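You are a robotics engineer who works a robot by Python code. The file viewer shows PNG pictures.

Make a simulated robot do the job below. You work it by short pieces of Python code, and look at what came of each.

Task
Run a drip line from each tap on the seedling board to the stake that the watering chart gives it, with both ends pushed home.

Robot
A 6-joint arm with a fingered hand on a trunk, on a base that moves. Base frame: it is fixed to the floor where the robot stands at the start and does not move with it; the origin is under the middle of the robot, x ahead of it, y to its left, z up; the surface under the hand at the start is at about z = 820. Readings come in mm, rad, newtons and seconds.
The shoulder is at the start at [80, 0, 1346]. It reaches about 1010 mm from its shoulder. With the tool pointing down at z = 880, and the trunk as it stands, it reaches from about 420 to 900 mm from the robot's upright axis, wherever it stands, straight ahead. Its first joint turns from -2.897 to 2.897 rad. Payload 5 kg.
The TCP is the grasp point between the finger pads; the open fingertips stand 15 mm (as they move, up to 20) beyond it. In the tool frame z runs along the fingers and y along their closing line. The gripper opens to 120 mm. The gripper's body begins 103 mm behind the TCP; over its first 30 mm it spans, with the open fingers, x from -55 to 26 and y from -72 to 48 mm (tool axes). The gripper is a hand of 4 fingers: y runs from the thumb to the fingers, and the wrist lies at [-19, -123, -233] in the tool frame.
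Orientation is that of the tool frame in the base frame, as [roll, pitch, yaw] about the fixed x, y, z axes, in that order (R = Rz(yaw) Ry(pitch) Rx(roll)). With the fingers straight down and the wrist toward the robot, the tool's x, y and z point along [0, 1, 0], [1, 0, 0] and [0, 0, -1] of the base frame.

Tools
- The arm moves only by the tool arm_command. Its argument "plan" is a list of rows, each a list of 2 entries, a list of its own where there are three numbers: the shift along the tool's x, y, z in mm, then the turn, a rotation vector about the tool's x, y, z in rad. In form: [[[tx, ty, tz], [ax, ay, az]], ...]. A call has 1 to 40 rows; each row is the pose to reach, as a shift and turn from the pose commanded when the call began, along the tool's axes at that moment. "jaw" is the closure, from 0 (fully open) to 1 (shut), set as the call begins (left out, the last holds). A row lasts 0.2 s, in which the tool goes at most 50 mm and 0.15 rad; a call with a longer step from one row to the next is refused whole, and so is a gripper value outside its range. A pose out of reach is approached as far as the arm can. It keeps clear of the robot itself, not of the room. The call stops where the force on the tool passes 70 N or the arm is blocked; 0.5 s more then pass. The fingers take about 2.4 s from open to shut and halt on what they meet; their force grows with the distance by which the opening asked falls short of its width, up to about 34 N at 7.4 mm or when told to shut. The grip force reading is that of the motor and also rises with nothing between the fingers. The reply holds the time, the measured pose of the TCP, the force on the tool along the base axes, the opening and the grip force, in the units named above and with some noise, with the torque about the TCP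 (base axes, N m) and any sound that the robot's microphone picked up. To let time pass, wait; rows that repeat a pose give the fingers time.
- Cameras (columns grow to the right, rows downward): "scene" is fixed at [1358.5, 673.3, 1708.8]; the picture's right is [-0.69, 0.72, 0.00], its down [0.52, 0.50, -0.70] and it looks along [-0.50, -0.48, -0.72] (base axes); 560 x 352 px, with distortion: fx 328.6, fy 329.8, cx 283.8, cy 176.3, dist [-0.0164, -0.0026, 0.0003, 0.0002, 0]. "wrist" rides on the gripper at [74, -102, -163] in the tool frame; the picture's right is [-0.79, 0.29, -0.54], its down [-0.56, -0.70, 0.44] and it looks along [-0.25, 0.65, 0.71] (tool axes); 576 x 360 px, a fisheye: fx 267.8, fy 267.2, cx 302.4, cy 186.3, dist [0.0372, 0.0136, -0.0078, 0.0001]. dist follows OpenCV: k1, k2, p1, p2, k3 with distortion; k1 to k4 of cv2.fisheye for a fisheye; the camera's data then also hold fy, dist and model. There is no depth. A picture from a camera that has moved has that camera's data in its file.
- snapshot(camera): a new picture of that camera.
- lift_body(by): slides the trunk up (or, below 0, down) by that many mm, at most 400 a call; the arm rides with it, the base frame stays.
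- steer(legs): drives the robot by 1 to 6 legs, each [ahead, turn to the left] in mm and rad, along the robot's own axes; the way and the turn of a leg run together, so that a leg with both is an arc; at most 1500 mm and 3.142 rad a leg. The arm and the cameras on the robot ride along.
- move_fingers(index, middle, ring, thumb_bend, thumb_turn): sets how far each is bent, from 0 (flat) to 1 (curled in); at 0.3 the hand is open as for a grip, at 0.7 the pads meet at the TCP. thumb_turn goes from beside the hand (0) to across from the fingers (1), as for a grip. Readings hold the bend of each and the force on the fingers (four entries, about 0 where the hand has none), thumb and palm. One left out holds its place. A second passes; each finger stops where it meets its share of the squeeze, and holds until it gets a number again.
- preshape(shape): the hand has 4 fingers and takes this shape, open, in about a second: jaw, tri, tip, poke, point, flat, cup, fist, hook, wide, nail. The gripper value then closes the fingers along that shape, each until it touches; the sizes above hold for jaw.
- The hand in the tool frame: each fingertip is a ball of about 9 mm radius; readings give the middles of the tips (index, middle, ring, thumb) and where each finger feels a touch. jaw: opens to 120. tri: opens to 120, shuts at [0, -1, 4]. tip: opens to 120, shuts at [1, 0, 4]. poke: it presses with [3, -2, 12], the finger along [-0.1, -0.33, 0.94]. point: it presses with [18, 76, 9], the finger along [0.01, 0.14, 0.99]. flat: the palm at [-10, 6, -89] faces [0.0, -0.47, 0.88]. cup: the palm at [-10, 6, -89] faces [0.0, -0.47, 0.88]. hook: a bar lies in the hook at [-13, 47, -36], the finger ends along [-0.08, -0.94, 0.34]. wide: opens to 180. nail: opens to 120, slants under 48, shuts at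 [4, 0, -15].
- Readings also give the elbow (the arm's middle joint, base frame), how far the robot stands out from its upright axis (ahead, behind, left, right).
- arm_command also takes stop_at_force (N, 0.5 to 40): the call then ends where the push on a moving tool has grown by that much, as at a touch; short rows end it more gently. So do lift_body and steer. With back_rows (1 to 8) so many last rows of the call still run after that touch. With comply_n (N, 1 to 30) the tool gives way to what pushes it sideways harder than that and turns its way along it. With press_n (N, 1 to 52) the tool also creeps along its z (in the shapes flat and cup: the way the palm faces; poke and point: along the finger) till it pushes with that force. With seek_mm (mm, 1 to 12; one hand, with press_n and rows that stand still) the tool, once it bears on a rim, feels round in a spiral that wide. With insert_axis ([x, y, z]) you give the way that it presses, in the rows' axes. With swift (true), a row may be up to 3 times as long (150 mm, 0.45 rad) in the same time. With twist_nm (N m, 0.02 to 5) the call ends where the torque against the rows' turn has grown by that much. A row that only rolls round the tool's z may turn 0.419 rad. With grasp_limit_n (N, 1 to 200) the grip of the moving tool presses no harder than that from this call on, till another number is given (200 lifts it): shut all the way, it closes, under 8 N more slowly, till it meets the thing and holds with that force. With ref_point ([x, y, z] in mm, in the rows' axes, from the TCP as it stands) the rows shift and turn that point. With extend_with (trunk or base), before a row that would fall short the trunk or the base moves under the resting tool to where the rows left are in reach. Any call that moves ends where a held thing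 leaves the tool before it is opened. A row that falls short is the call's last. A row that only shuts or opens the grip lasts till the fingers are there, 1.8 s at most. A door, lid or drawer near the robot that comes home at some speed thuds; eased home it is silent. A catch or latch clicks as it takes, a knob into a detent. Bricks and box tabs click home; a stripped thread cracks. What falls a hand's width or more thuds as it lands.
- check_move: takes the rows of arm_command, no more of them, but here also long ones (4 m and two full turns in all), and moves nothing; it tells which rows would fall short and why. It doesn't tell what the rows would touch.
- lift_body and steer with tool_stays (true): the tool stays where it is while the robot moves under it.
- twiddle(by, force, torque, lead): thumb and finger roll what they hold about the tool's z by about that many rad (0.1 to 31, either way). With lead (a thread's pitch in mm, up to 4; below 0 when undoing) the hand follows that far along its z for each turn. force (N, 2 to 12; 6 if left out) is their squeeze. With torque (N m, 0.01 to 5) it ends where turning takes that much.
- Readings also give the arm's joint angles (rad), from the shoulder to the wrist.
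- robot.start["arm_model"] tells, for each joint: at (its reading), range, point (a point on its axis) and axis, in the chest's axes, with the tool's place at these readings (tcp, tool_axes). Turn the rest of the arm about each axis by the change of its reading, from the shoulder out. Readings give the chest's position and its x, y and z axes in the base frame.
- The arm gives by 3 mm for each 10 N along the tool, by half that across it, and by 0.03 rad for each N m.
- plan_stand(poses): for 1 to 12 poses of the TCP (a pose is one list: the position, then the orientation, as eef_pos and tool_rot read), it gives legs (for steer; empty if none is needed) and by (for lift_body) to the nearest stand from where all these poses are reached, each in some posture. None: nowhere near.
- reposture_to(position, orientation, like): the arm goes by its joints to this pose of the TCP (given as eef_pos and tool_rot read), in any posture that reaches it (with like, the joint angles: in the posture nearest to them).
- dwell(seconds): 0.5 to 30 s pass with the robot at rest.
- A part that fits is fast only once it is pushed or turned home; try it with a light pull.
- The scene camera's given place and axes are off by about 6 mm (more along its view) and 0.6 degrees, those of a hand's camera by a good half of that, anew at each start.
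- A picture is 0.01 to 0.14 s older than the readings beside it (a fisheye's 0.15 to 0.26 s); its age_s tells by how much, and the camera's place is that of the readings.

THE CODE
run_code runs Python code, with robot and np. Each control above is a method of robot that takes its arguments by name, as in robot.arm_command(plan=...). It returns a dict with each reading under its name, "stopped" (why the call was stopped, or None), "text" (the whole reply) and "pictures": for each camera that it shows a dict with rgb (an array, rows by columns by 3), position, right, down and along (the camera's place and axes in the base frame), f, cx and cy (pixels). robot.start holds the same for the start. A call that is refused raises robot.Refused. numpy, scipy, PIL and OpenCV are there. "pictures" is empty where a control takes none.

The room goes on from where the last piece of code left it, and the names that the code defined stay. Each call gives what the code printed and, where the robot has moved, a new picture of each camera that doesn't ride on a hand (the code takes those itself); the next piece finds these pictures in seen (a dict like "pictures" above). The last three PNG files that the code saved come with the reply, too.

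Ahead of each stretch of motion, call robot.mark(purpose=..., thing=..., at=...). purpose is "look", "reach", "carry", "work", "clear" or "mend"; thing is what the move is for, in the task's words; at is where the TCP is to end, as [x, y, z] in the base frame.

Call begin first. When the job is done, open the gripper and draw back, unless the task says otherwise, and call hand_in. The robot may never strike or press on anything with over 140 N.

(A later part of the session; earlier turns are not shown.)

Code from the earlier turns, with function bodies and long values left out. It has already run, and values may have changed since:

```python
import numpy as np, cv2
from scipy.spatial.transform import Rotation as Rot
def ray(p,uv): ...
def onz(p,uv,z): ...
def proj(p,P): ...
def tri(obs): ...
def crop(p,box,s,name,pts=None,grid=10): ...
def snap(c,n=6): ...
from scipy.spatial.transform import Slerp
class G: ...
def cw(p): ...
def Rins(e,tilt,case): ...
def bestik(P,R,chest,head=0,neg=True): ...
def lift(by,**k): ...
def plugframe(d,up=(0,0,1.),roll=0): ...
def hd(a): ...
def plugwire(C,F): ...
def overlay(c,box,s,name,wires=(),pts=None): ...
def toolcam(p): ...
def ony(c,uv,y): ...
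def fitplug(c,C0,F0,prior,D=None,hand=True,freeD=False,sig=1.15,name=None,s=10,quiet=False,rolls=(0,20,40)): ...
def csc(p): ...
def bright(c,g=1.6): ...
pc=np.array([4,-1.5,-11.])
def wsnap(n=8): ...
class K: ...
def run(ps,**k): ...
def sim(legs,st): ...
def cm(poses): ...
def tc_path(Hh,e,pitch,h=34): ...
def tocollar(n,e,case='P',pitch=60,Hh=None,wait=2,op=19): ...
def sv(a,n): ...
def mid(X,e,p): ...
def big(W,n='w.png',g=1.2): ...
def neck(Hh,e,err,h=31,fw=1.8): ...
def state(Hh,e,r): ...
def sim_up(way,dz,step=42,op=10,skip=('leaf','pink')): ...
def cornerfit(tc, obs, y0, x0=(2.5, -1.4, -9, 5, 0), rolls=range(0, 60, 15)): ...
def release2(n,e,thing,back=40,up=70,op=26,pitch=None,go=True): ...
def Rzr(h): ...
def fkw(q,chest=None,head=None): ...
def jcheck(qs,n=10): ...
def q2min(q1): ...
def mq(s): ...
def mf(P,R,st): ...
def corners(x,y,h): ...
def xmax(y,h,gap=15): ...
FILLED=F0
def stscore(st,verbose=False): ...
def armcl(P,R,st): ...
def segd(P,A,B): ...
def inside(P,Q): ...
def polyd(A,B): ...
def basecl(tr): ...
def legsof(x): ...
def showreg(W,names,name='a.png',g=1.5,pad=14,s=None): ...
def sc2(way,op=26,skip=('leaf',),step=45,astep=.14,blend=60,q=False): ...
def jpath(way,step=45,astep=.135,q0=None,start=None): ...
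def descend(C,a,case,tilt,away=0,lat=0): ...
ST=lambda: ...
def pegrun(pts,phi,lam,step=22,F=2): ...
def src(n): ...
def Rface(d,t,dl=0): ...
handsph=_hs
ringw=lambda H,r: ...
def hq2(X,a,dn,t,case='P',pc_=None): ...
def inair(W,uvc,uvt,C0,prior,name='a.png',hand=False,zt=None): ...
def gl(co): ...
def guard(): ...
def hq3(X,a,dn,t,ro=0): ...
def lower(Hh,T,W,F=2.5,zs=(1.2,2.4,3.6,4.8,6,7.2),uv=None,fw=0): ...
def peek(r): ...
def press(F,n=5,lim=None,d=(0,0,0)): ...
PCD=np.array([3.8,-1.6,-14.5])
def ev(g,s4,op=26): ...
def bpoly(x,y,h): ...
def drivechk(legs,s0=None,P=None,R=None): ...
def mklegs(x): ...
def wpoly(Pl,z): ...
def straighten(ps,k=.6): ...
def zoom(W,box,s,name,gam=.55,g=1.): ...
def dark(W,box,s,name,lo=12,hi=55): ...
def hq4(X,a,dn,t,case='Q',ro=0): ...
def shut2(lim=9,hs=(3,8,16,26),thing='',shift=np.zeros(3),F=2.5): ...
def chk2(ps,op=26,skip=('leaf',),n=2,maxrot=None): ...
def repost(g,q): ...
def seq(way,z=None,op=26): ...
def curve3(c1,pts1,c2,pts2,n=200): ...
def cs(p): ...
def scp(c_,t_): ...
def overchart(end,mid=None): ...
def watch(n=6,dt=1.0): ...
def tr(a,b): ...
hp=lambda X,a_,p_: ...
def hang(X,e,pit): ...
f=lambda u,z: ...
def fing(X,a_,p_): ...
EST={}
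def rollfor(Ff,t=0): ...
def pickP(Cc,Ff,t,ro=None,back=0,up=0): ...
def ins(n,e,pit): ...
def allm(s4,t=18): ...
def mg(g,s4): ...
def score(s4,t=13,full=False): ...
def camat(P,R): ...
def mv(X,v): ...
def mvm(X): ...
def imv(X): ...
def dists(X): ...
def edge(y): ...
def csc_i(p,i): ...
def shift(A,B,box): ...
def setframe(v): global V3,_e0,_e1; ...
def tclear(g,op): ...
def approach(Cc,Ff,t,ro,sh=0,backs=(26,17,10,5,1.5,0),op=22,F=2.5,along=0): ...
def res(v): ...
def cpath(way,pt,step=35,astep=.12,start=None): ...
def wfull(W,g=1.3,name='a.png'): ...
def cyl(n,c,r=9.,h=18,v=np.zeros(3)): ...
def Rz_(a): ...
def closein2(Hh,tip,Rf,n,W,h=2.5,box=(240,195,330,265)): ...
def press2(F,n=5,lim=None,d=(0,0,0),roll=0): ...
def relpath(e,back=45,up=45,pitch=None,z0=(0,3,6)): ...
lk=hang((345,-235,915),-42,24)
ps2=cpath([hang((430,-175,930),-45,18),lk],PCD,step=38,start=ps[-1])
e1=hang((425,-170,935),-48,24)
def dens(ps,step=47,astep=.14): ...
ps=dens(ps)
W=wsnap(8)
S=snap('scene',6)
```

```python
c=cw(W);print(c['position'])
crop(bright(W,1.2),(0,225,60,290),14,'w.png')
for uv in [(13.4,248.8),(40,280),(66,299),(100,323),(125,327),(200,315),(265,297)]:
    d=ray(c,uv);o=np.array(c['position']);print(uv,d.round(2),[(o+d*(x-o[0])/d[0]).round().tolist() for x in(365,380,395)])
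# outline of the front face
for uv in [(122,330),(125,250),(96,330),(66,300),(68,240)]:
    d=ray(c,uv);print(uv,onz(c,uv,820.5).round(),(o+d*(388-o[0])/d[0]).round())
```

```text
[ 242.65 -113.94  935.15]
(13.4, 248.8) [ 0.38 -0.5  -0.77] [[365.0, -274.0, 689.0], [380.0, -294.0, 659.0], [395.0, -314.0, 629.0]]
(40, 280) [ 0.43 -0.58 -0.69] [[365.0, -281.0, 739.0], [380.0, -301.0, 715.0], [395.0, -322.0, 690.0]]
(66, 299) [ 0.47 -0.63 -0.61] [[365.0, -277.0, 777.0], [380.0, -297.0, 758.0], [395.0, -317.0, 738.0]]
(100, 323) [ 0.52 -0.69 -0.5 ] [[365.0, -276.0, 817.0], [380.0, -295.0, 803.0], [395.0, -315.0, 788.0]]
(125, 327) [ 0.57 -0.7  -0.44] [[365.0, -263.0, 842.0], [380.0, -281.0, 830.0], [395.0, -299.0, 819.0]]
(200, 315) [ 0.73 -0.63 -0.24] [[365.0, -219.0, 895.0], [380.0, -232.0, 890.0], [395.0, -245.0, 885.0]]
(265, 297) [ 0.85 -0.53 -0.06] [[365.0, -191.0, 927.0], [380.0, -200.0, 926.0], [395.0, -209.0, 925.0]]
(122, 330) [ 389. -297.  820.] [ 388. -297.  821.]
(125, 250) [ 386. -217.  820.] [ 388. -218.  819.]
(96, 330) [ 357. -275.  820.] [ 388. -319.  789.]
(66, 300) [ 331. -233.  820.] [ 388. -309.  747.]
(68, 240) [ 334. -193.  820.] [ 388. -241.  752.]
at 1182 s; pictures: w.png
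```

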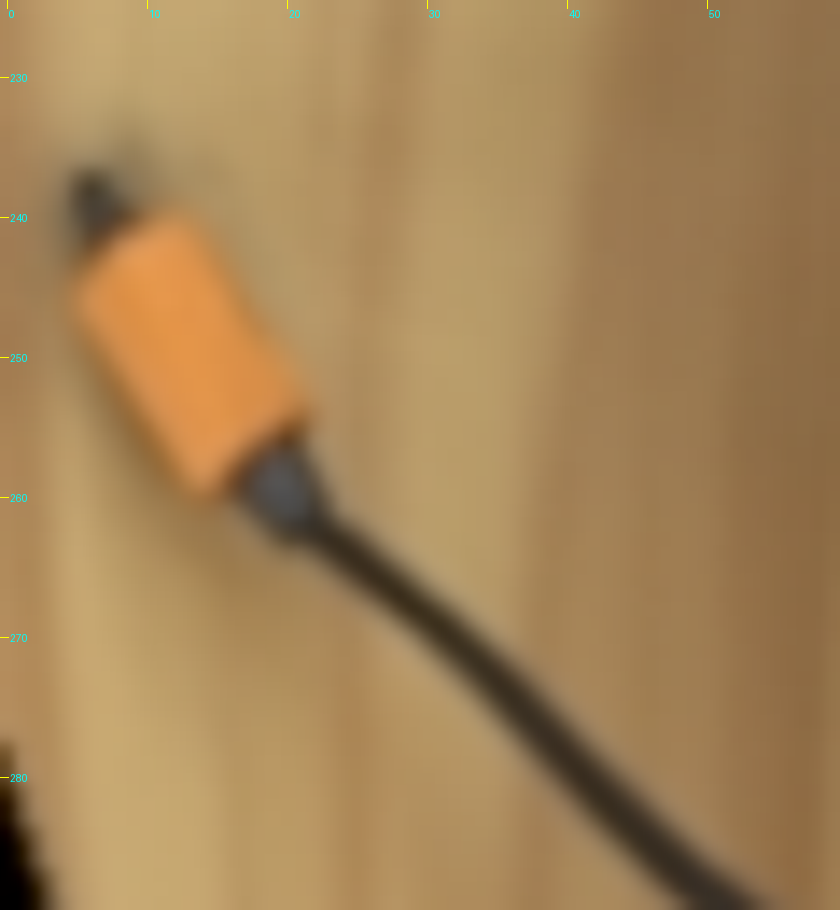

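```python
import linecache
def onx(c,uv,x): o=np.array(c['position']);d=ray(c,uv);return o+d*(x-o[0])/d[0]
for x in(372,380,388,396):
    B=onx(c,(18,257.3),x);Fr=onx(c,(8.4,242.2),x);T=onx(c,(5.7,237),x);print(x,B.round(),Fr.round(),T.round(),np.linalg.norm(Fr-B).round(1),((Fr-B)/np.linalg.norm(Fr-B)).round(2))
C1=(onx(c,(18,257.3),381)+onx(c,(8.4,242.2),381))/2;d1=onx(c,(8.4,242.2),381)-onx(c,(18,257.3),381);d1/=np.linalg.norm(d1)
print(C1,d1,G.chest,np.degrees(G.head))
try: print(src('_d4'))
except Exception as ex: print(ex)
for z in(1319,1250,1200,1150,1100):
  for dl in(-25,-10,0,10):
    o=[]
    for t in(5,15,25,35):
        R=Rface(d1,t,dl);g=(C1-R@pc,R);ch=np.r_[G.chest[:2],z];s=bestik(*g,ch,G.head);s2=bestik(g[0]-45*R[:,2],R,ch,G.head)
        o.append(None if s is None or s2 is None else (round(float(mq(s)),2),round(float(mq(s2)),2),round(float(s[0][5]),1),round(float(s[0][6]),1)))
    print(z,dl,o)
```

```text
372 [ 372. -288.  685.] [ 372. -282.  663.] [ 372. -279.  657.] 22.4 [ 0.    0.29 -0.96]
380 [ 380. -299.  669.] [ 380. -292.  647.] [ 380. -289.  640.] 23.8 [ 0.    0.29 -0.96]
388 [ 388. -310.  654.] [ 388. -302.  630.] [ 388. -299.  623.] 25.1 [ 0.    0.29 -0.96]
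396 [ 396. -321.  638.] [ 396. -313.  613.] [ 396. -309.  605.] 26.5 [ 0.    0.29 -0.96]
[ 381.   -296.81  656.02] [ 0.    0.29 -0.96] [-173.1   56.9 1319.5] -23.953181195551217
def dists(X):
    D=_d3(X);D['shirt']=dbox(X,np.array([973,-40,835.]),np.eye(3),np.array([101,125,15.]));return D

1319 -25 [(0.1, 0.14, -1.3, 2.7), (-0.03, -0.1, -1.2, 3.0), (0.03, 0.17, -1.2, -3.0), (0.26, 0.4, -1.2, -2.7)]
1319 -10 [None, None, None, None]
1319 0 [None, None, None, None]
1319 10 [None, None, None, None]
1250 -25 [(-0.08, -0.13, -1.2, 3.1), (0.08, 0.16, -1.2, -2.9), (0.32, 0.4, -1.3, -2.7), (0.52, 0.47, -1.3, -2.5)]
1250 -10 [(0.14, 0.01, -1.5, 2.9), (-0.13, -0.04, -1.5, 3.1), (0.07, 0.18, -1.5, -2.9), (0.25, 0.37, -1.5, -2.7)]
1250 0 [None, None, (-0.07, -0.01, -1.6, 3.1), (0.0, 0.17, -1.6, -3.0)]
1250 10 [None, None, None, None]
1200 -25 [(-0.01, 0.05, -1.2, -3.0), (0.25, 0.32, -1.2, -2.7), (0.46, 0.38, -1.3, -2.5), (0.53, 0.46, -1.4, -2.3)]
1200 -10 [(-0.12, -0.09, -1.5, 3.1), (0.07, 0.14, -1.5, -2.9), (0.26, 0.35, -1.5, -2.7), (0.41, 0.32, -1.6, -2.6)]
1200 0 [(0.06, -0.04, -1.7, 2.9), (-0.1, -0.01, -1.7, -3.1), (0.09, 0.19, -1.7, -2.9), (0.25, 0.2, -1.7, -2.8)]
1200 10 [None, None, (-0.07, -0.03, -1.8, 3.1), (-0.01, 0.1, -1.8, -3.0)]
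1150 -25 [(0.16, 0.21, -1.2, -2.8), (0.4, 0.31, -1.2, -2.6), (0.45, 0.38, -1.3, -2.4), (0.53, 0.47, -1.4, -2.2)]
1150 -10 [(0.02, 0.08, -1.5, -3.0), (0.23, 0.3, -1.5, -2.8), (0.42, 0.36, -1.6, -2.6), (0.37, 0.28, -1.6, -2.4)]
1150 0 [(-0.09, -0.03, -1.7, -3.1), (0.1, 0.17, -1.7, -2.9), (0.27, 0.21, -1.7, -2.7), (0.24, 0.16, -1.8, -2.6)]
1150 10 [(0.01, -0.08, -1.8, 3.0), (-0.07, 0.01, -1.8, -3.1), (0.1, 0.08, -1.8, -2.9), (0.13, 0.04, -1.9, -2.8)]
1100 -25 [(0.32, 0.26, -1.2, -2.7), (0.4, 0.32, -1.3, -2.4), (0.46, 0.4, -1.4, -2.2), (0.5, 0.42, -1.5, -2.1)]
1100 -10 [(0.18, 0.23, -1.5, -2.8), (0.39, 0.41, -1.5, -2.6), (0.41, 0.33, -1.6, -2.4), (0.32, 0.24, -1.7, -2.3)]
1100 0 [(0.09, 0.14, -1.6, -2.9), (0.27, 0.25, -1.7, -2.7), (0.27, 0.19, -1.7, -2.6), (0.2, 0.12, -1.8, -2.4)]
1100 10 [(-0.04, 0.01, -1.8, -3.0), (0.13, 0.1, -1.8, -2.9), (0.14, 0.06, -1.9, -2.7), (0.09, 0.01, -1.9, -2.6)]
at 1182 s; pictures: none, as the robot has not moved
```

```python
C1=np.array([378.,-293,662]);Rg=Rface(d1,20,-6)
hv=(C1-Rg@PCD-42*Rg[:,2],Rg);hv_up=(hv[0]+[0,0,170],Rg)
ps=cpath([hang((365,-195,905),-32,22),hv_up],PCD,step=42);ps=dens(ps);chk2(ps,26,('leaf',))
print([(p[0]+p[1]@PCD).round().tolist() for p in ps])
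for z in(1150,1230,1319):
    print(z)
    for e in(-60,-45,-30,-15,0,15):
        print(' ',e,seq([ins('brown',e,p) for p in(12,20,28)],z,12))
Ff=EST['F2'];print(Ff)
```

```text
turn 0.78 net 0.74 way 181 q7 -2.64..-1.74
rows 9 marg 0.16 maxdq 0.25 [(61.2, 'table', 'hand', 8), (85.7, 't2', 'hand', 0)] ok
[[412.0, -174.0, 930.0], [389.0, -182.0, 919.0], [368.0, -192.0, 907.0], [354.0, -207.0, 896.0], [346.0, -225.0, 884.0], [341.0, -246.0, 872.0], [339.0, -268.0, 860.0], [339.0, -285.0, 851.0], [339.0, -292.0, 847.0]]
1150
  -60 [(0.93, -0.8, -1.2, 3), (0.98, -1.0, -1.1, 3), (0.89, -1.1, -1.1, 3)]
  -45 [(0.9, -0.8, -1.6, 3), (0.96, -1.0, -1.5, 3), (0.88, -1.1, -1.4, 3)]
  -30 [(0.92, -0.9, -1.9, 3), (0.94, -1.1, -1.8, 3), (0.81, -1.2, -1.7, 3)]
  -15 [(0.78, -1.1, -2.2, 0), (0.81, -1.2, -2.1, 3), (0.7, -1.3, -2.0, -1)]
  0 [(0.52, -1.3, -2.5, -25), (0.64, -1.4, -2.3, -39), (0.56, -1.4, -2.2, -32)]
  15 [(0.24, -1.5, -2.8, -18), (0.35, -1.5, -2.7, -21), (0.38, -1.6, -2.6, -23)]
1230
  -60 [(0.84, -0.7, -1.1, 3), (0.89, -0.8, -1.1, 3), (0.94, -0.9, -1.1, 3)]
  -45 [(0.81, -0.7, -1.6, 3), (0.86, -0.8, -1.5, 3), (0.92, -1.0, -1.5, 3)]
  -30 [(0.84, -0.8, -2.1, 3), (0.89, -0.9, -1.9, 3), (0.95, -1.1, -1.8, 3)]
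  -15 [(0.6, -1.0, -2.4, 0), (0.77, -1.1, -2.2, 3), (0.81, -1.2, -2.1, -1)]
  0 [(0.34, -1.2, -2.7, -25), (0.5, -1.3, -2.5, -39), (0.62, -1.4, -2.4, -32)]
  15 [(0.01, -1.5, -3.0, -18), (0.15, -1.5, -2.9, -21), (0.18, -1.5, -2.8, -22)]
1319
  -60 [(0.79, -0.5, -0.9, 3), (0.82, -0.6, -1.0, 3), (0.86, -0.7, -1.0, 3)]
  -45 [(0.76, -0.4, -1.7, 3), (0.79, -0.6, -1.6, 3), (0.84, -0.8, -1.5, 3)]
  -30 [(0.67, -0.6, -2.3, 3), (0.83, -0.8, -2.1, 3), (0.88, -0.9, -1.9, 3)]
  -15 [(0.34, -0.9, -2.7, 0), (0.55, -1.0, -2.4, 3), (0.72, -1.1, -2.3, -1)]
  0 [(0.08, -1.2, -2.9, -25), (0.26, -1.2, -2.7, -39), (0.41, -1.3, -2.6, -32)]
  15 [None, None, None]
(array([386.65, 294.77, 821.39]), array([[-0.85,  0.34, -0.41],
       [-0.49, -0.79,  0.36],
       [-0.2 ,  0.51,  0.84]]))
at 1182 s; pictures: scene
```

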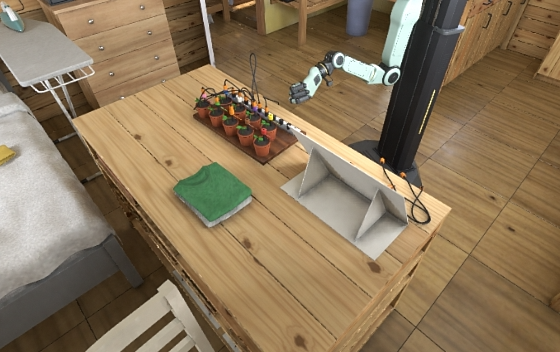

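```python
robot.mark(purpose='reach',thing='free plug of the line from tap 4',at=(C1-Rg@PCD).round().tolist())
ps.append(ps[-1]);r=run(ps)
W1=wsnap(8);wfull(W1,1.2)
c1=cw(W1);print(proj(c1,C1))
```

```text
t 1184.1 P [352.0, -290.7, 844.0] F [0.3, 0.4, -0.9] w 26.2 ff 0.0 0.1 [] 
[ 90.3  225.52]
at 1184 s; pictures: scene, a.png
```

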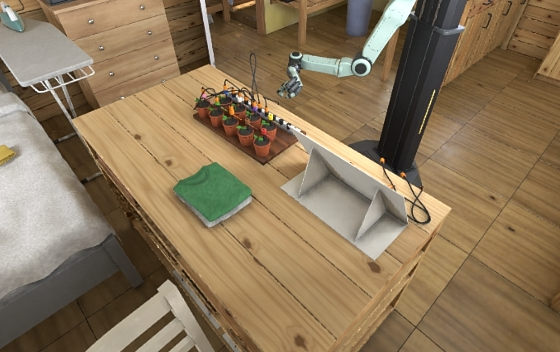

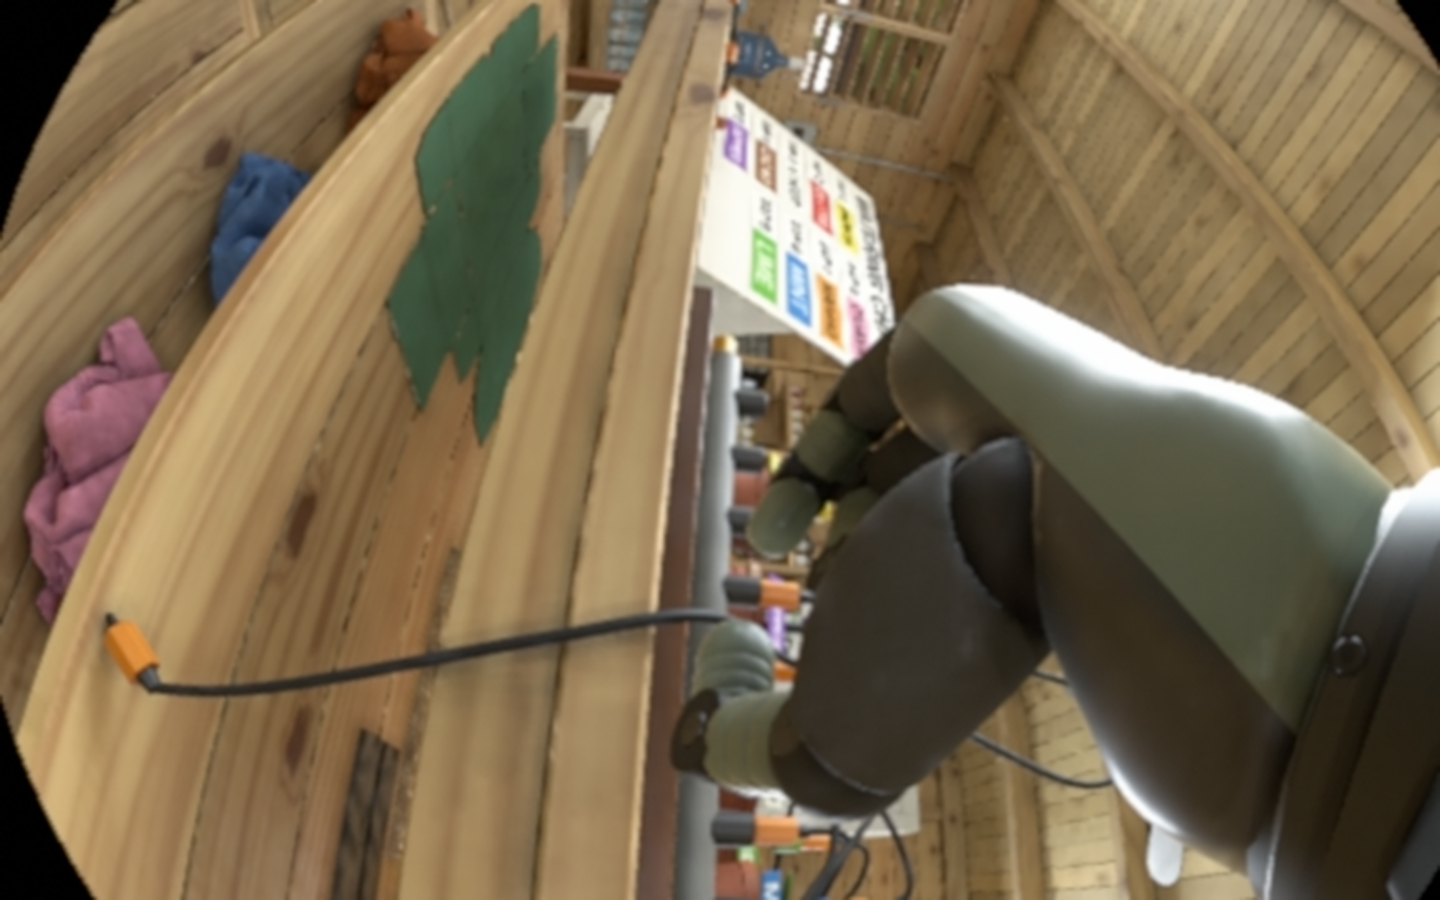

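```python
crop(bright(W1,1.2),(20,230,90,300),13,'w.png')
for a,b in [((13.2,249.7),(52.4,259.8)),((5.7,237),(42.8,245.3)),((20.8,261.5),(61,274))]:
    print(tri([(c,np.array(a)),(c1,np.array(b))]))
print(c1['position'])
```

```text
(array([ 405.03, -328.34,  608.45]), [array([0.16, 0.11]), array([-0.16, -0.2 ])])
(array([ 402.23, -317.27,  592.01]), [array([-0.01, -0.01]), array([0.01, 0.01])])
(array([ 408.37, -339.39,  622.14]), [array([0.08, 0.06]), array([-0.08, -0.1 ])])
[ 163.45 -357.76  815.83]
at 1184 s; pictures: w.png
```

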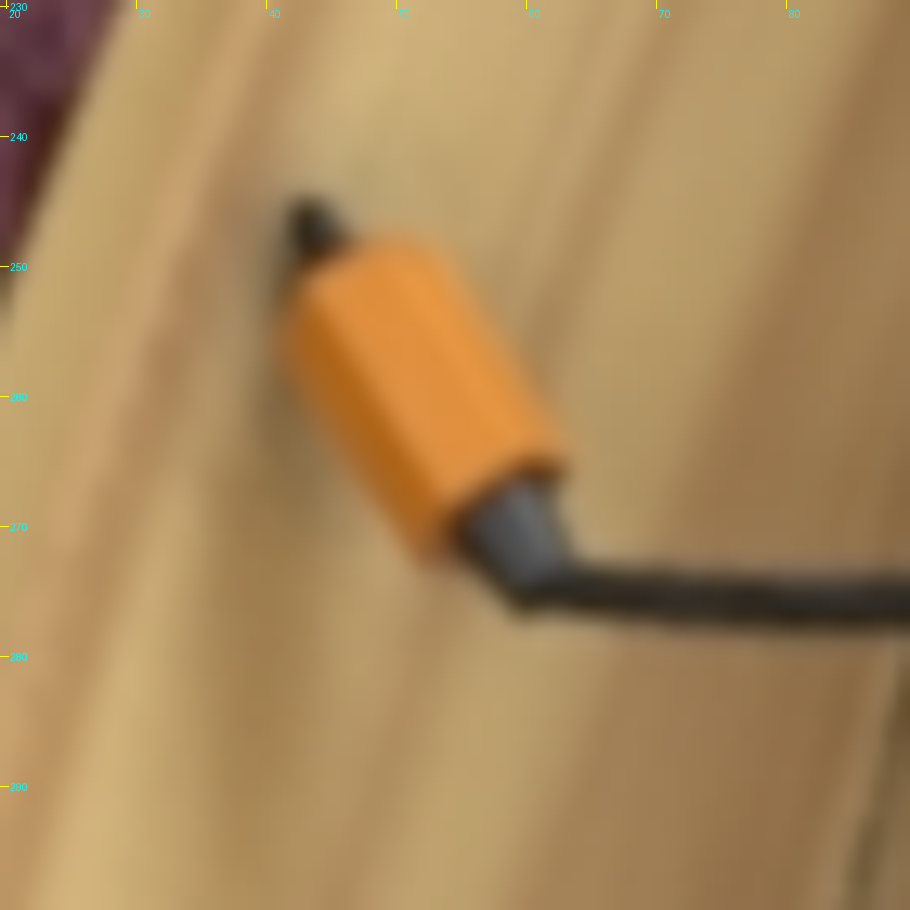

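```python
for uv in [(8,292),(24,248),(70,152),(132,68)]: print(onz(c1,uv,590).round(),end=' ')
for uv in [(163,350),(176,250),(200,150)]: print(onx(c1,uv,385).round(),end=' ')
print()
uv1=proj(c,np.array([405,-328.3,608.5]))
C2,F2,k2=fitplug(c1,np.array([405,-328.3,608.5]),plugframe(np.array([-.16,.58,-.8]),up=(1.,0,0)),lambda C,F:np.r_[(proj(c,C)-uv1)/.7,(proj(c,C+20.5*F[:,0])-[5.7,237])/1.],name='a.png',quiet=True,sig=1.25,rolls=(0,20,40),s=12,hand=False)
print(C2,F2.round(2),k2)
def shelfcl(g,op,zs=590):
    H=handsph(op);X=H[:,:3]@g[1].T+g[0]
    dx=np.array([edge(y)-1.3 for y in X[:,1]])-X[:,0];dz=X[:,2]-zs
    dd=np.where((dx>0)&(dz>0),np.hypot(dx,dz),np.maximum(dx,dz))-H[:,3];return dd.min().round(1)
def gs(C,e,p,ro): R=Rins(e,p,'P')@Rz_(ro);return (np.array(C,float)-R@PCD,R)
for z in(1100,1030,960):
  ch=np.r_[G.chest[:2],z]
  for e in(-35,-20,-5):
    for ro in(15,30):
      o=[]
      for p in(15,25,35):
        g=gs(C2,e,p,ro);s=bestik(*g,ch,G.head);s2=bestik(g[0]-50*g[1][:,2],g[1],ch,G.head);dt=g[1].T@F2[:,0]
        o.append(None if s is None or s2 is None else (round(float(min(mq(s),mq(s2))),2),float(shelfcl(g,24)),'tilt %d yaw %d'%(np.degrees(np.arctan2(dt[2],dt[0])),np.degrees(np.arcsin(dt[1])))))
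      print(z,e,ro,o)
```

```text
[ 375. -374.  590.] [ 379. -329.  590.] [ 385. -213.  590.] [400. -39. 590.] [ 385. -382.  750.] [ 385. -299.  747.] [ 385. -193.  746.] 
[ 405.88 -329.36  608.12] [[-0.2   0.46  0.87]
 [ 0.58  0.77 -0.28]
 [-0.79  0.44 -0.42]] 0.059837603961688426
1100 -35 15 [(0.25, 1.7, 'tilt -15 yaw 6'), (0.29, 3.3, 'tilt -6 yaw 6'), (0.36, 4.8, 'tilt 2 yaw 5')]
1100 -35 30 [(0.22, -6.2, 'tilt -15 yaw -7'), (0.26, -4.3, 'tilt -6 yaw -8'), (0.3, -1.8, 'tilt 2 yaw -8')]
1100 -20 15 [(0.18, 0.4, 'tilt -9 yaw 13'), (0.43, 2.3, 'tilt 0 yaw 13'), (0.49, 4.4, 'tilt 8 yaw 13')]
1100 -20 30 [(0.24, -9.7, 'tilt -9 yaw -1'), (0.4, -7.0, 'tilt 0 yaw -1'), (0.44, -3.4, 'tilt 8 yaw -1')]
1100 -5 15 [(0.07, 0.4, 'tilt -2 yaw 18'), (0.29, 2.3, 'tilt 6 yaw 18'), (0.34, 4.4, 'tilt 15 yaw 19')]
1100 -5 30 [(0.18, -9.7, 'tilt -2 yaw 3'), (0.41, -7.1, 'tilt 6 yaw 4'), (0.45, -4.1, 'tilt 14 yaw 4')]
1030 -35 15 [(0.27, 1.7, 'tilt -15 yaw 6'), (0.32, 3.3, 'tilt -6 yaw 6'), (0.4, 4.8, 'tilt 2 yaw 5')]
1030 -35 30 [(0.23, -6.2, 'tilt -15 yaw -7'), (0.27, -4.3, 'tilt -6 yaw -8'), (0.33, -1.8, 'tilt 2 yaw -8')]
1030 -20 15 [(0.4, 0.4, 'tilt -9 yaw 13'), (0.46, 2.3, 'tilt 0 yaw 13'), (0.51, 4.4, 'tilt 8 yaw 13')]
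1030 -20 30 [(0.39, -9.7, 'tilt -9 yaw -1'), (0.41, -7.0, 'tilt 0 yaw -1'), (0.47, -3.4, 'tilt 8 yaw -1')]
1030 -5 15 [(0.29, 0.4, 'tilt -2 yaw 18'), (0.34, 2.3, 'tilt 6 yaw 18'), (0.28, 4.4, 'tilt 15 yaw 19')]
1030 -5 30 [(0.42, -9.7, 'tilt -2 yaw 3'), (0.45, -7.1, 'tilt 6 yaw 4'), (0.41, -4.1, 'tilt 14 yaw 4')]
960 -35 15 [(0.31, 1.7, 'tilt -15 yaw 6'), (0.38, 3.3, 'tilt -6 yaw 6'), (0.48, 4.8, 'tilt 2 yaw 5')]
960 -35 30 [(0.26, -6.2, 'tilt -15 yaw -7'), (0.32, -4.3, 'tilt -6 yaw -8'), (0.4, -1.8, 'tilt 2 yaw -8')]
960 -20 15 [(0.45, 0.4, 'tilt -9 yaw 13'), (0.51, 2.3, 'tilt 0 yaw 13'), (0.44, 4.4, 'tilt 8 yaw 13')]
960 -20 30 [(0.41, -9.7, 'tilt -9 yaw -1'), (0.46, -7.0, 'tilt 0 yaw -1'), (0.53, -3.4, 'tilt 8 yaw -1')]
960 -5 15 [(0.36, 0.4, 'tilt -2 yaw 18'), (0.31, 2.3, 'tilt 6 yaw 18'), (0.23, 4.4, 'tilt 15 yaw 19')]
960 -5 30 [(0.47, -9.7, 'tilt -2 yaw 3'), (0.43, -7.1, 'tilt 6 yaw 4'), (0.37, -4.1, 'tilt 14 yaw 4')]
at 1184 s; pictures: a.png
```

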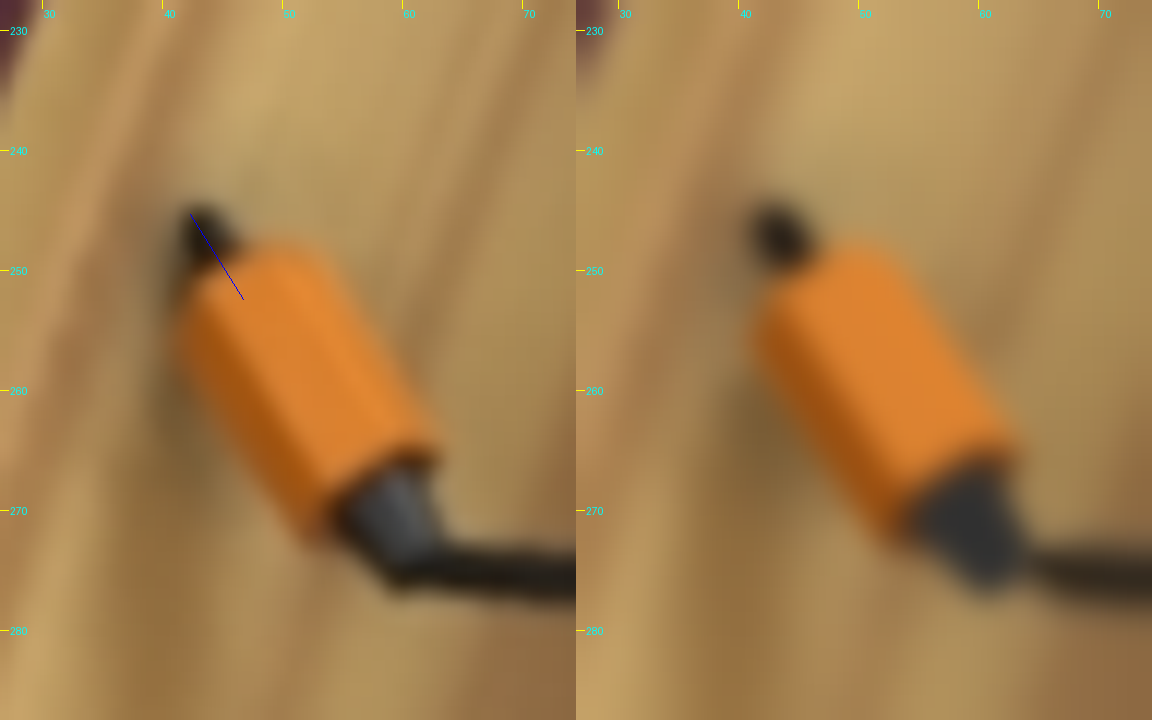

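```python
pw1=np.array([(152,686),(200,691),(260,688),(330,677),(400,664),(480,649),(560,635),(620,623),(680,614)])/2.5-.3
pw0=np.array([(52,654),(100,696),(160,747),(220,790),(270,812),(320,817),(400,808),(500,789),(600,767),(665,743)])/2.5-.3
o=curve3(c1,pw1,c,pw0)
for a in o: print(a)
```

```text
[(np.float64(0.5), [408, -340, 621])]
[(np.float64(0.5), [407, -337, 647])]
[(np.float64(0.0), [403, -330, 675])]
[(np.float64(0.1), [397, -322, 706])]
[(np.float64(0.6), [391, -313, 733])]
[(np.float64(0.1), [385, -305, 762])]
[(np.float64(0.6), [381, -298, 789])]
[(np.float64(0.4), [379, -292, 808])]
[(np.float64(0.1), [385, -285, 828])]
at 1184 s; pictures: none, as the robot has not moved
```

```python
hz=np.array([[408,-340,622],[407,-337,647],[403,-330,675],[397,-322,706],[391,-313,733],[385,-305,762],[381,-298,789],[379,-292,808],[385,-285,828]],float)
HZ=np.concatenate([np.linspace(a,b,8) for a,b in zip(hz,hz[1:])])
def hosecl(g,op,HZ):
    H=handsph(op);X=H[:,:3]@g[1].T+g[0];D=np.linalg.norm(X[:,None]-HZ[None],axis=2)-H[:,3:4]-2.2;i=np.unravel_index(D.argmin(),D.shape);return round(float(D.min()),1)
d=F2[:,0];ch=np.r_[G.chest[:2],1100]
for e in(-20,-8,4):
  for ro in(18,24):
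    o=[]
    for p in(22,28,34):
        g=gs(C2-2*d,e,p,ro);s=bestik(*g,ch,G.head);dt=g[1].T@d;y=g[1][:,1]-d*(g[1][:,1]@d);ph=np.degrees(np.arctan2(y@F2[:,2],y@F2[:,1]))
        o.append((round(float(mq(s)),2),float(shelfcl(g,24)),hosecl(g,24,HZ),'t%d y%d h%d'%(np.degrees(np.arctan2(dt[2],dt[0])),np.degrees(np.arcsin(dt[1])),ph%60-30)))
    print(e,ro,o)
print(G.r['fingertips'])
```

```text
-20 18 [(0.38, 1.3, 2.7, 't-3 y10 h-28'), (0.53, 2.6, -1.6, 't1 y10 h-26'), (0.56, 4.0, -6.5, 't7 y10 h-25')]
-20 24 [(0.41, -2.6, 0.4, 't-3 y4 h-29'), (0.52, -1.1, -4.5, 't1 y4 h-26'), (0.54, 0.6, -7.8, 't7 y4 h-24')]
-8 18 [(0.28, 1.3, 2.1, 't2 y14 h20'), (0.41, 2.6, -2.3, 't7 y15 h22'), (0.51, 4.0, -7.1, 't12 y15 h24')]
-8 24 [(0.33, -2.6, -0.2, 't2 y8 h20'), (0.46, -1.1, -5.1, 't7 y9 h23'), (0.55, 0.5, -8.0, 't12 y9 h25')]
4 18 [(0.13, 1.3, 1.5, 't9 y18 h8'), (0.26, 2.6, -3.0, 't14 y18 h10'), (0.33, 4.0, -7.7, 't19 y19 h12')]
4 24 [(0.19, -2.6, -0.7, 't8 y12 h9'), (0.32, -1.1, -5.7, 't13 y12 h12'), (0.36, 0.5, -8.2, 't18 y13 h14')]
[[4.6, 21.8, -15.7], [-11.4, -3.7, -55.6], [-33.1, -7.7, -66.1], [3.0, -22.7, -15.8]]
at 1184 s; pictures: none, as the robot has not moved
```

```python
g=gs(C2-2*d,6,27,22);Rg=g[1]
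robot.mark(purpose='reach',thing='free plug of the line from tap 4',at=g[0].round().tolist())
lift(-232)
hv=(g[0]-32*Rg[:,2]+[0,0,3],Rg)
ps=dens(cpath([hv],PCD,step=25));ps.append(ps[-1]);assert chk2(ps,24,('leaf','table'))
print([float(shelfcl(p,26)) for p in ps],[hosecl(p,26,HZ) for p in ps])
r=run(ps,jaw=1-24/120)
W=wsnap(10);K.W=W;wfull(W,1.3);c2=cw(W);print(proj(c2,C2))
overlay(cw(bright(W,1.5)),(240,190,340,290),10,'w.png',[plugwire(C2,F2)])
```

```text
t 1187.3 P [352.4, -291.1, 614.2] F [-0.4, 0.0, -0.1] w 26.2 ff 0.1 0.0 [] 
[-173.2, 57.2, 1089.3]
turn 0.16 net 0.16 way 58 q7 -2.63..-2.62
rows 6 marg 0.26 maxdq 0.10 [(154.5, 'board', 'hand', 4), (204.9, 't6', 'hand', 4)] ok
[36.7, 28.1, 22.7, 19.7, 18.8, 18.8] [60.5, 45.3, 31.7, 22.1, 17.3, 17.3]
t 1188.7 P [391.8, -332.4, 622.2] F [-0.4, -0.8, 0.3] w 23.2 ff 0.0 0.0 [] 
[276.48 245.45]
at 1189 s; pictures: scene, a.png, w.png
```

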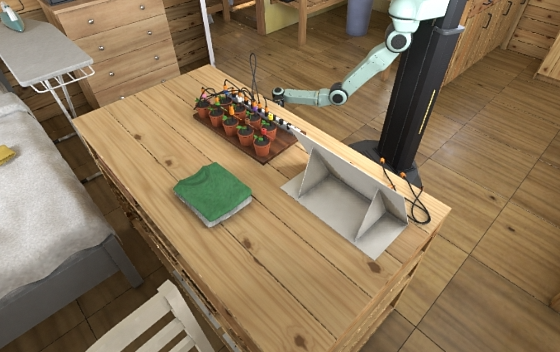

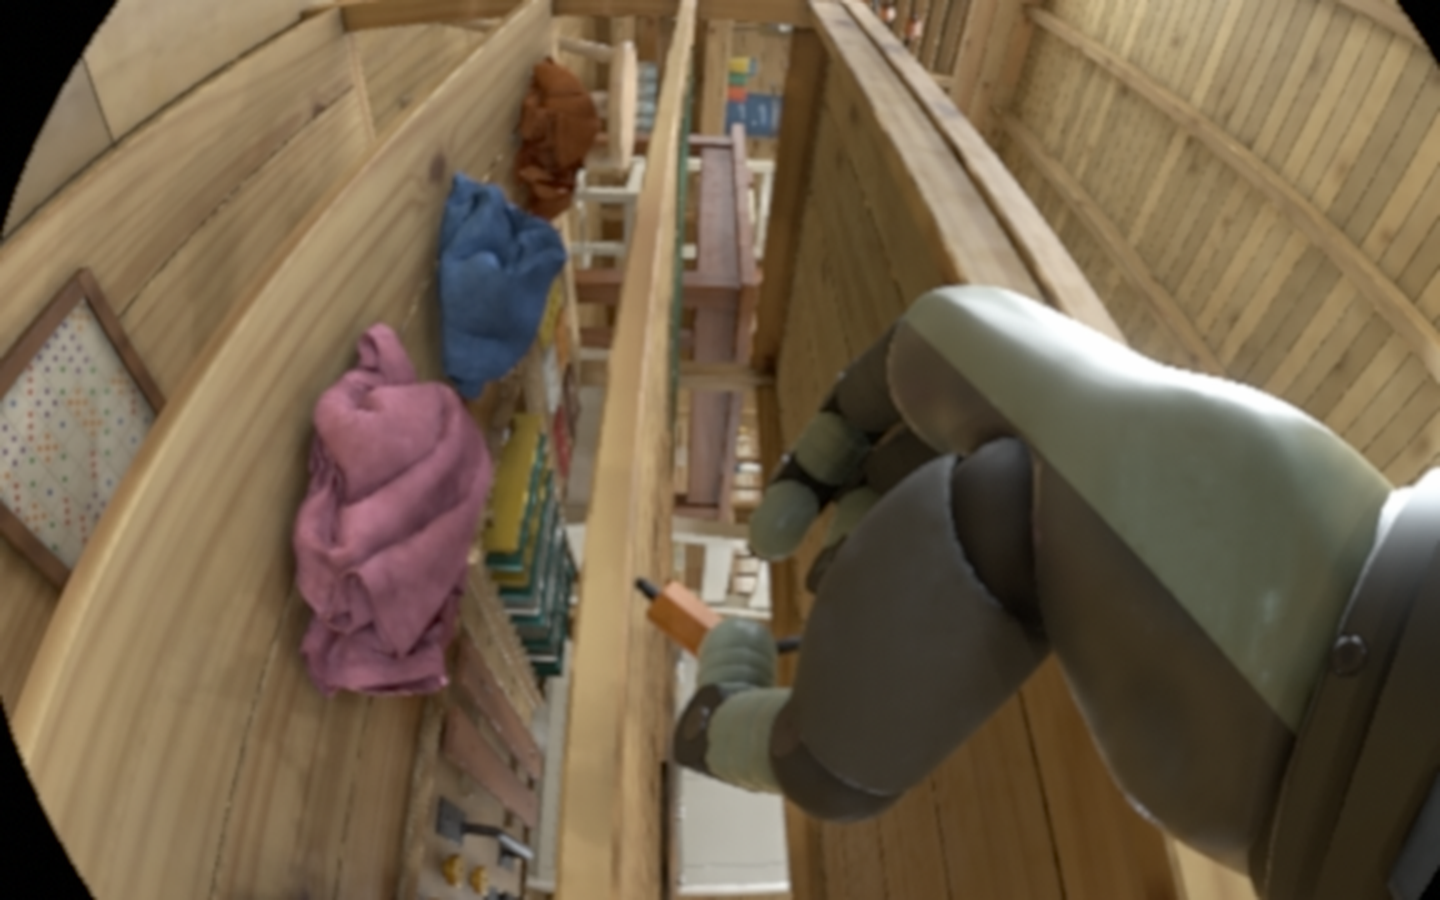

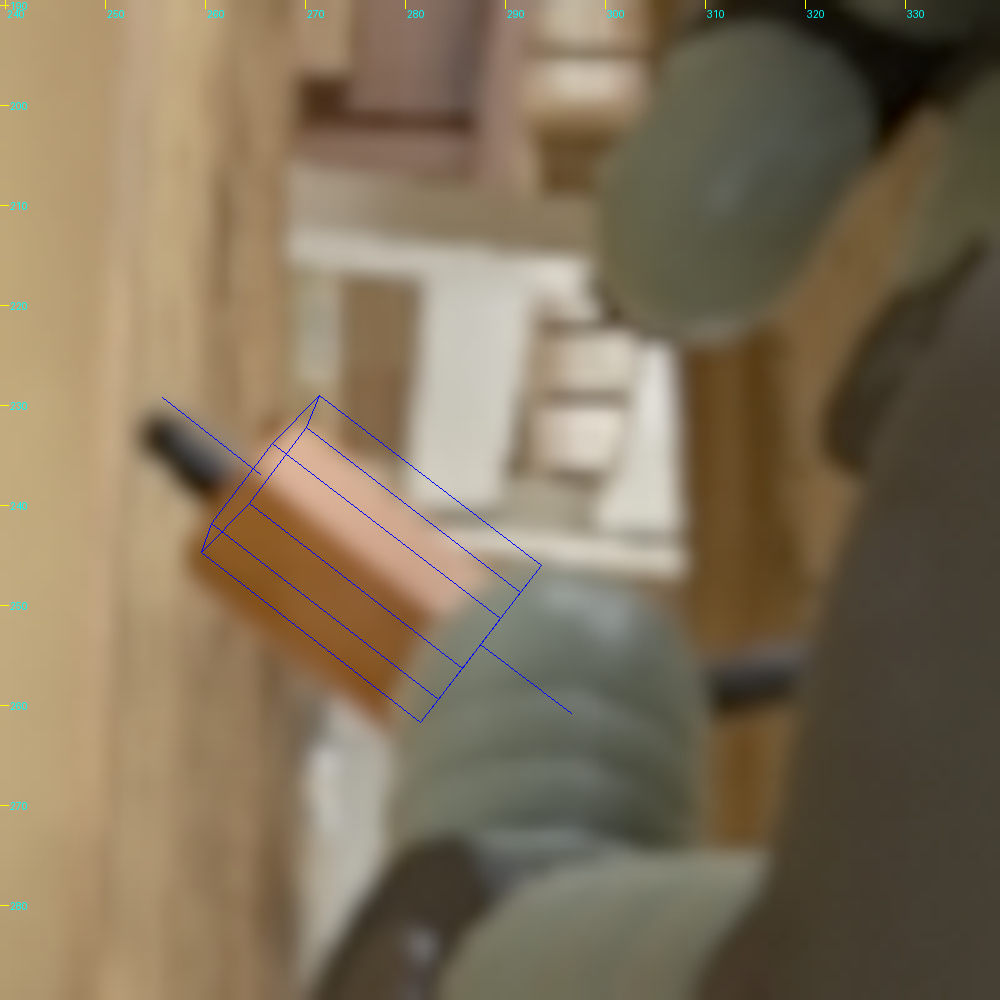

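```python
u0=proj(c,C2);u1=proj(c1,C2)
C3,F3,k3=fitplug(c2,C2+[0,-1.5,-1.5],F2,lambda C,F:np.r_[(proj(c,C)-u0)/1.5,(proj(c1,C)-u1)/1.5,(F[:,0]-F2[:,0])/.04],name='a.png',quiet=True,sig=1.25,rolls=(0,20,40),s=9,hand=True)
print(C3,F3.round(2),k3,'tip',C3+21*F3[:,0],proj(c,C3)-u0,proj(c1,C3)-u1)
print(tri([(c,np.array((5.7,237))),(c1,np.array((42.8,245.3))),(c2,np.array((254.3,231.5)))]))
print([onx(c2,uv,x).round(1) for uv,x in(((250.5,260),380.5),((251,220),383))])
```

```text
[ 407.62 -330.31  606.19] [[-0.18  0.46  0.87]
 [ 0.58  0.76 -0.28]
 [-0.79  0.46 -0.4 ]] 0.07398737021806112 tip [ 403.94 -318.03  589.55] [ 0.47 -0.38] [-0.62  0.98]
(array([ 403.3 , -317.86,  590.57]), [array([ 0.24, -0.26]), array([-0.51,  0.62]), array([ 0.36, -0.7 ])])
[array([ 380.5, -351.9,  590.5]), array([ 383. , -319.6,  589.1])]
at 1189 s; pictures: a.png
```

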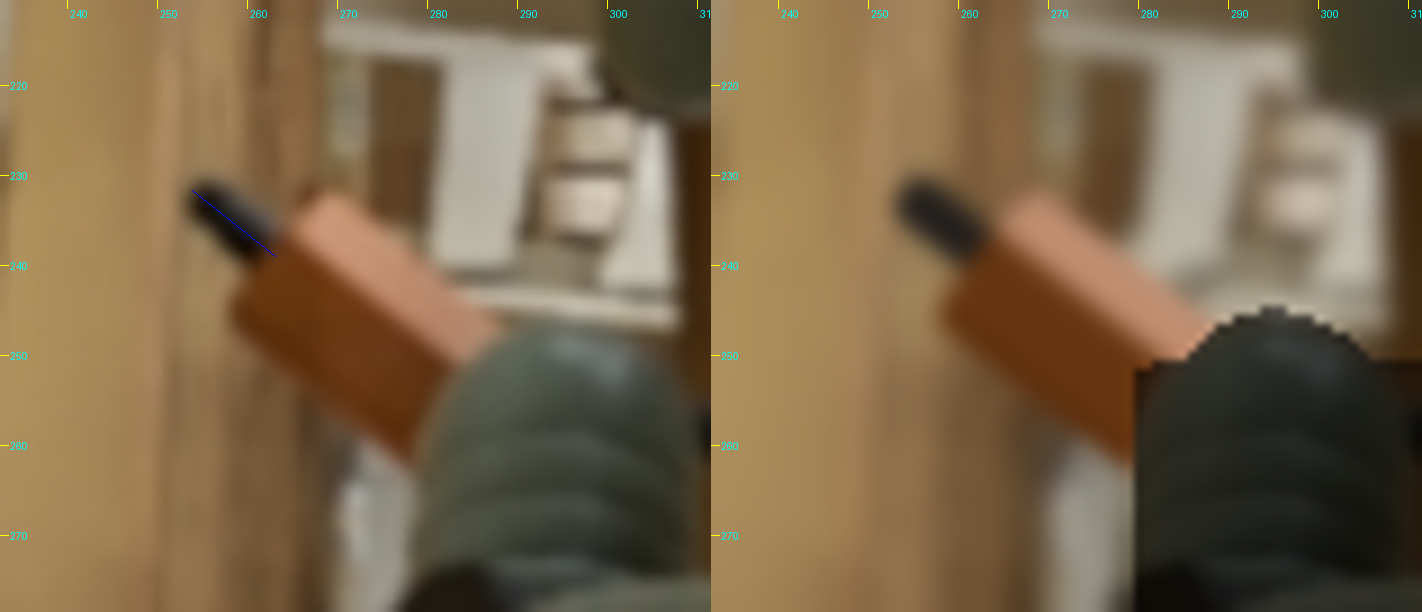

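```python
d=F3[:,0];g=gs(C3-2*d,6,27,22);R=g[1];off=(G.cP-W['P']);print(off.round(1))
P1=g[0]+off*.7-0.6*R[:,1]+0.8*R[:,2]
ps=[(P1-b*R[:,2]+[0,0,b*.08],R) for b in(24,16,10,5,1.5,0,0)]
print([float(shelfcl((p[0]-off*.7,R),23,588.8)) for p in ps]);assert cm(ps)=='ok'
r=run(ps,stop_at_force=2.5)
W=wsnap(10);K.W=W;c3=cw(W);print('plug in tool',(W['R'].T@(C3-W['P'])).round(1),r['touch'])
overlay(cw(bright(W,1.5)),(250,185,350,285),9,'w.png',[plugwire(C3,F3)])
```

```text
[-1.2  0.4  1.6]
[11.6, 7.3, 4.1, 1.4, -0.4, -1.2, -1.2]
t 1191.0 P [421.6, -331.4, 603.8] F [0.4, 0.2, 2.4] w 23.9 ff 0.0 1.8 ['touch: [-, -, -, [8.5, -50.2, -17.8]]'] stopped in row 7: the force on the tool changed by as much as was aske
plug in tool [  5.8   0.5 -13.2] [None, None, None, [8.5, -50.2, -17.8]]
at 1191 s; pictures: scene, w.png
```

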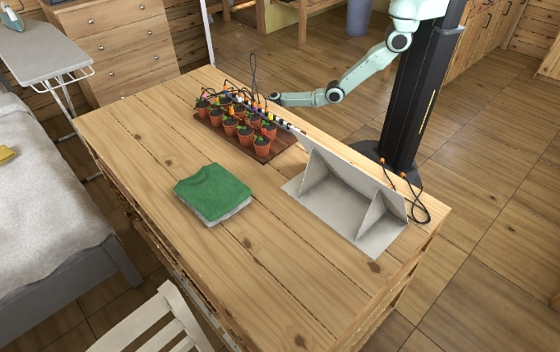

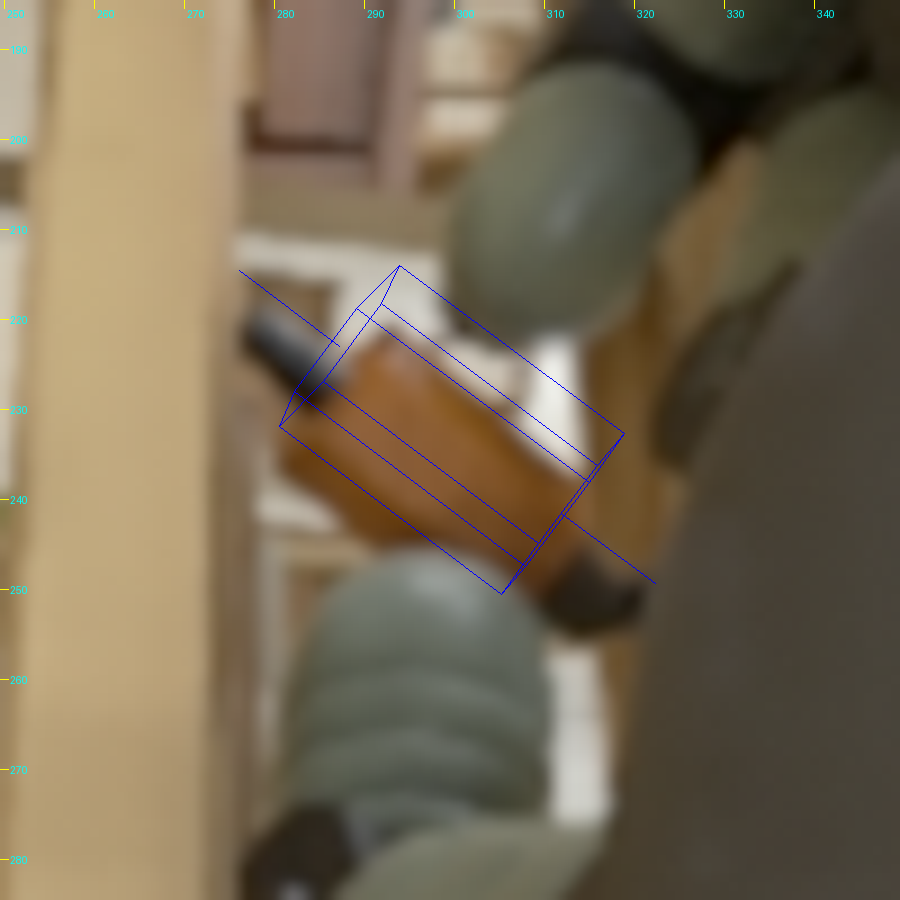

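```python
tc=toolcam(W);Ct=W['R'].T@(C3-W['P']);Ft=W['R'].T@F3
C4,F4,k4=fitplug(tc,Ct+[0,-2,3],Ft,lambda C,F:np.r_[(C-Ct)/8,(F[:,0]-Ft[:,0])/.15],name='a.png',quiet=True,sig=1.25,rolls=(0,20,40),s=9,hand=False)
print(C4,F4.round(2),k4)
uc=proj(tc,C4)
for y in(-4,-2,0,2): print(ony(tc,uc,y).round(1))
print(G.r['fingertips'],hosecl((W['P'],W['R']),23,HZ))
S=snap('scene',8);crop(S,(255,85,305,125),20,'s.png')
```

```text
[ 0.43  4.11 -0.02] [[ 0.97 -0.24  0.03]
 [ 0.22  0.82 -0.52]
 [ 0.1   0.52  0.85]] 0.1307298459435558
[  5.8  -4.  -12.8]
[ 4.5 -2.  -9.6]
[ 3.2  0.  -6.5]
[ 1.8  2.  -3.3]
[[3.5, 21.4, -14.9], [-12.3, -4.2, -55.7], [-33.3, -8.2, -64.7], [1.7, -22.2, -16.7]] -5.4
at 1191 s; pictures: a.png, s.png
```

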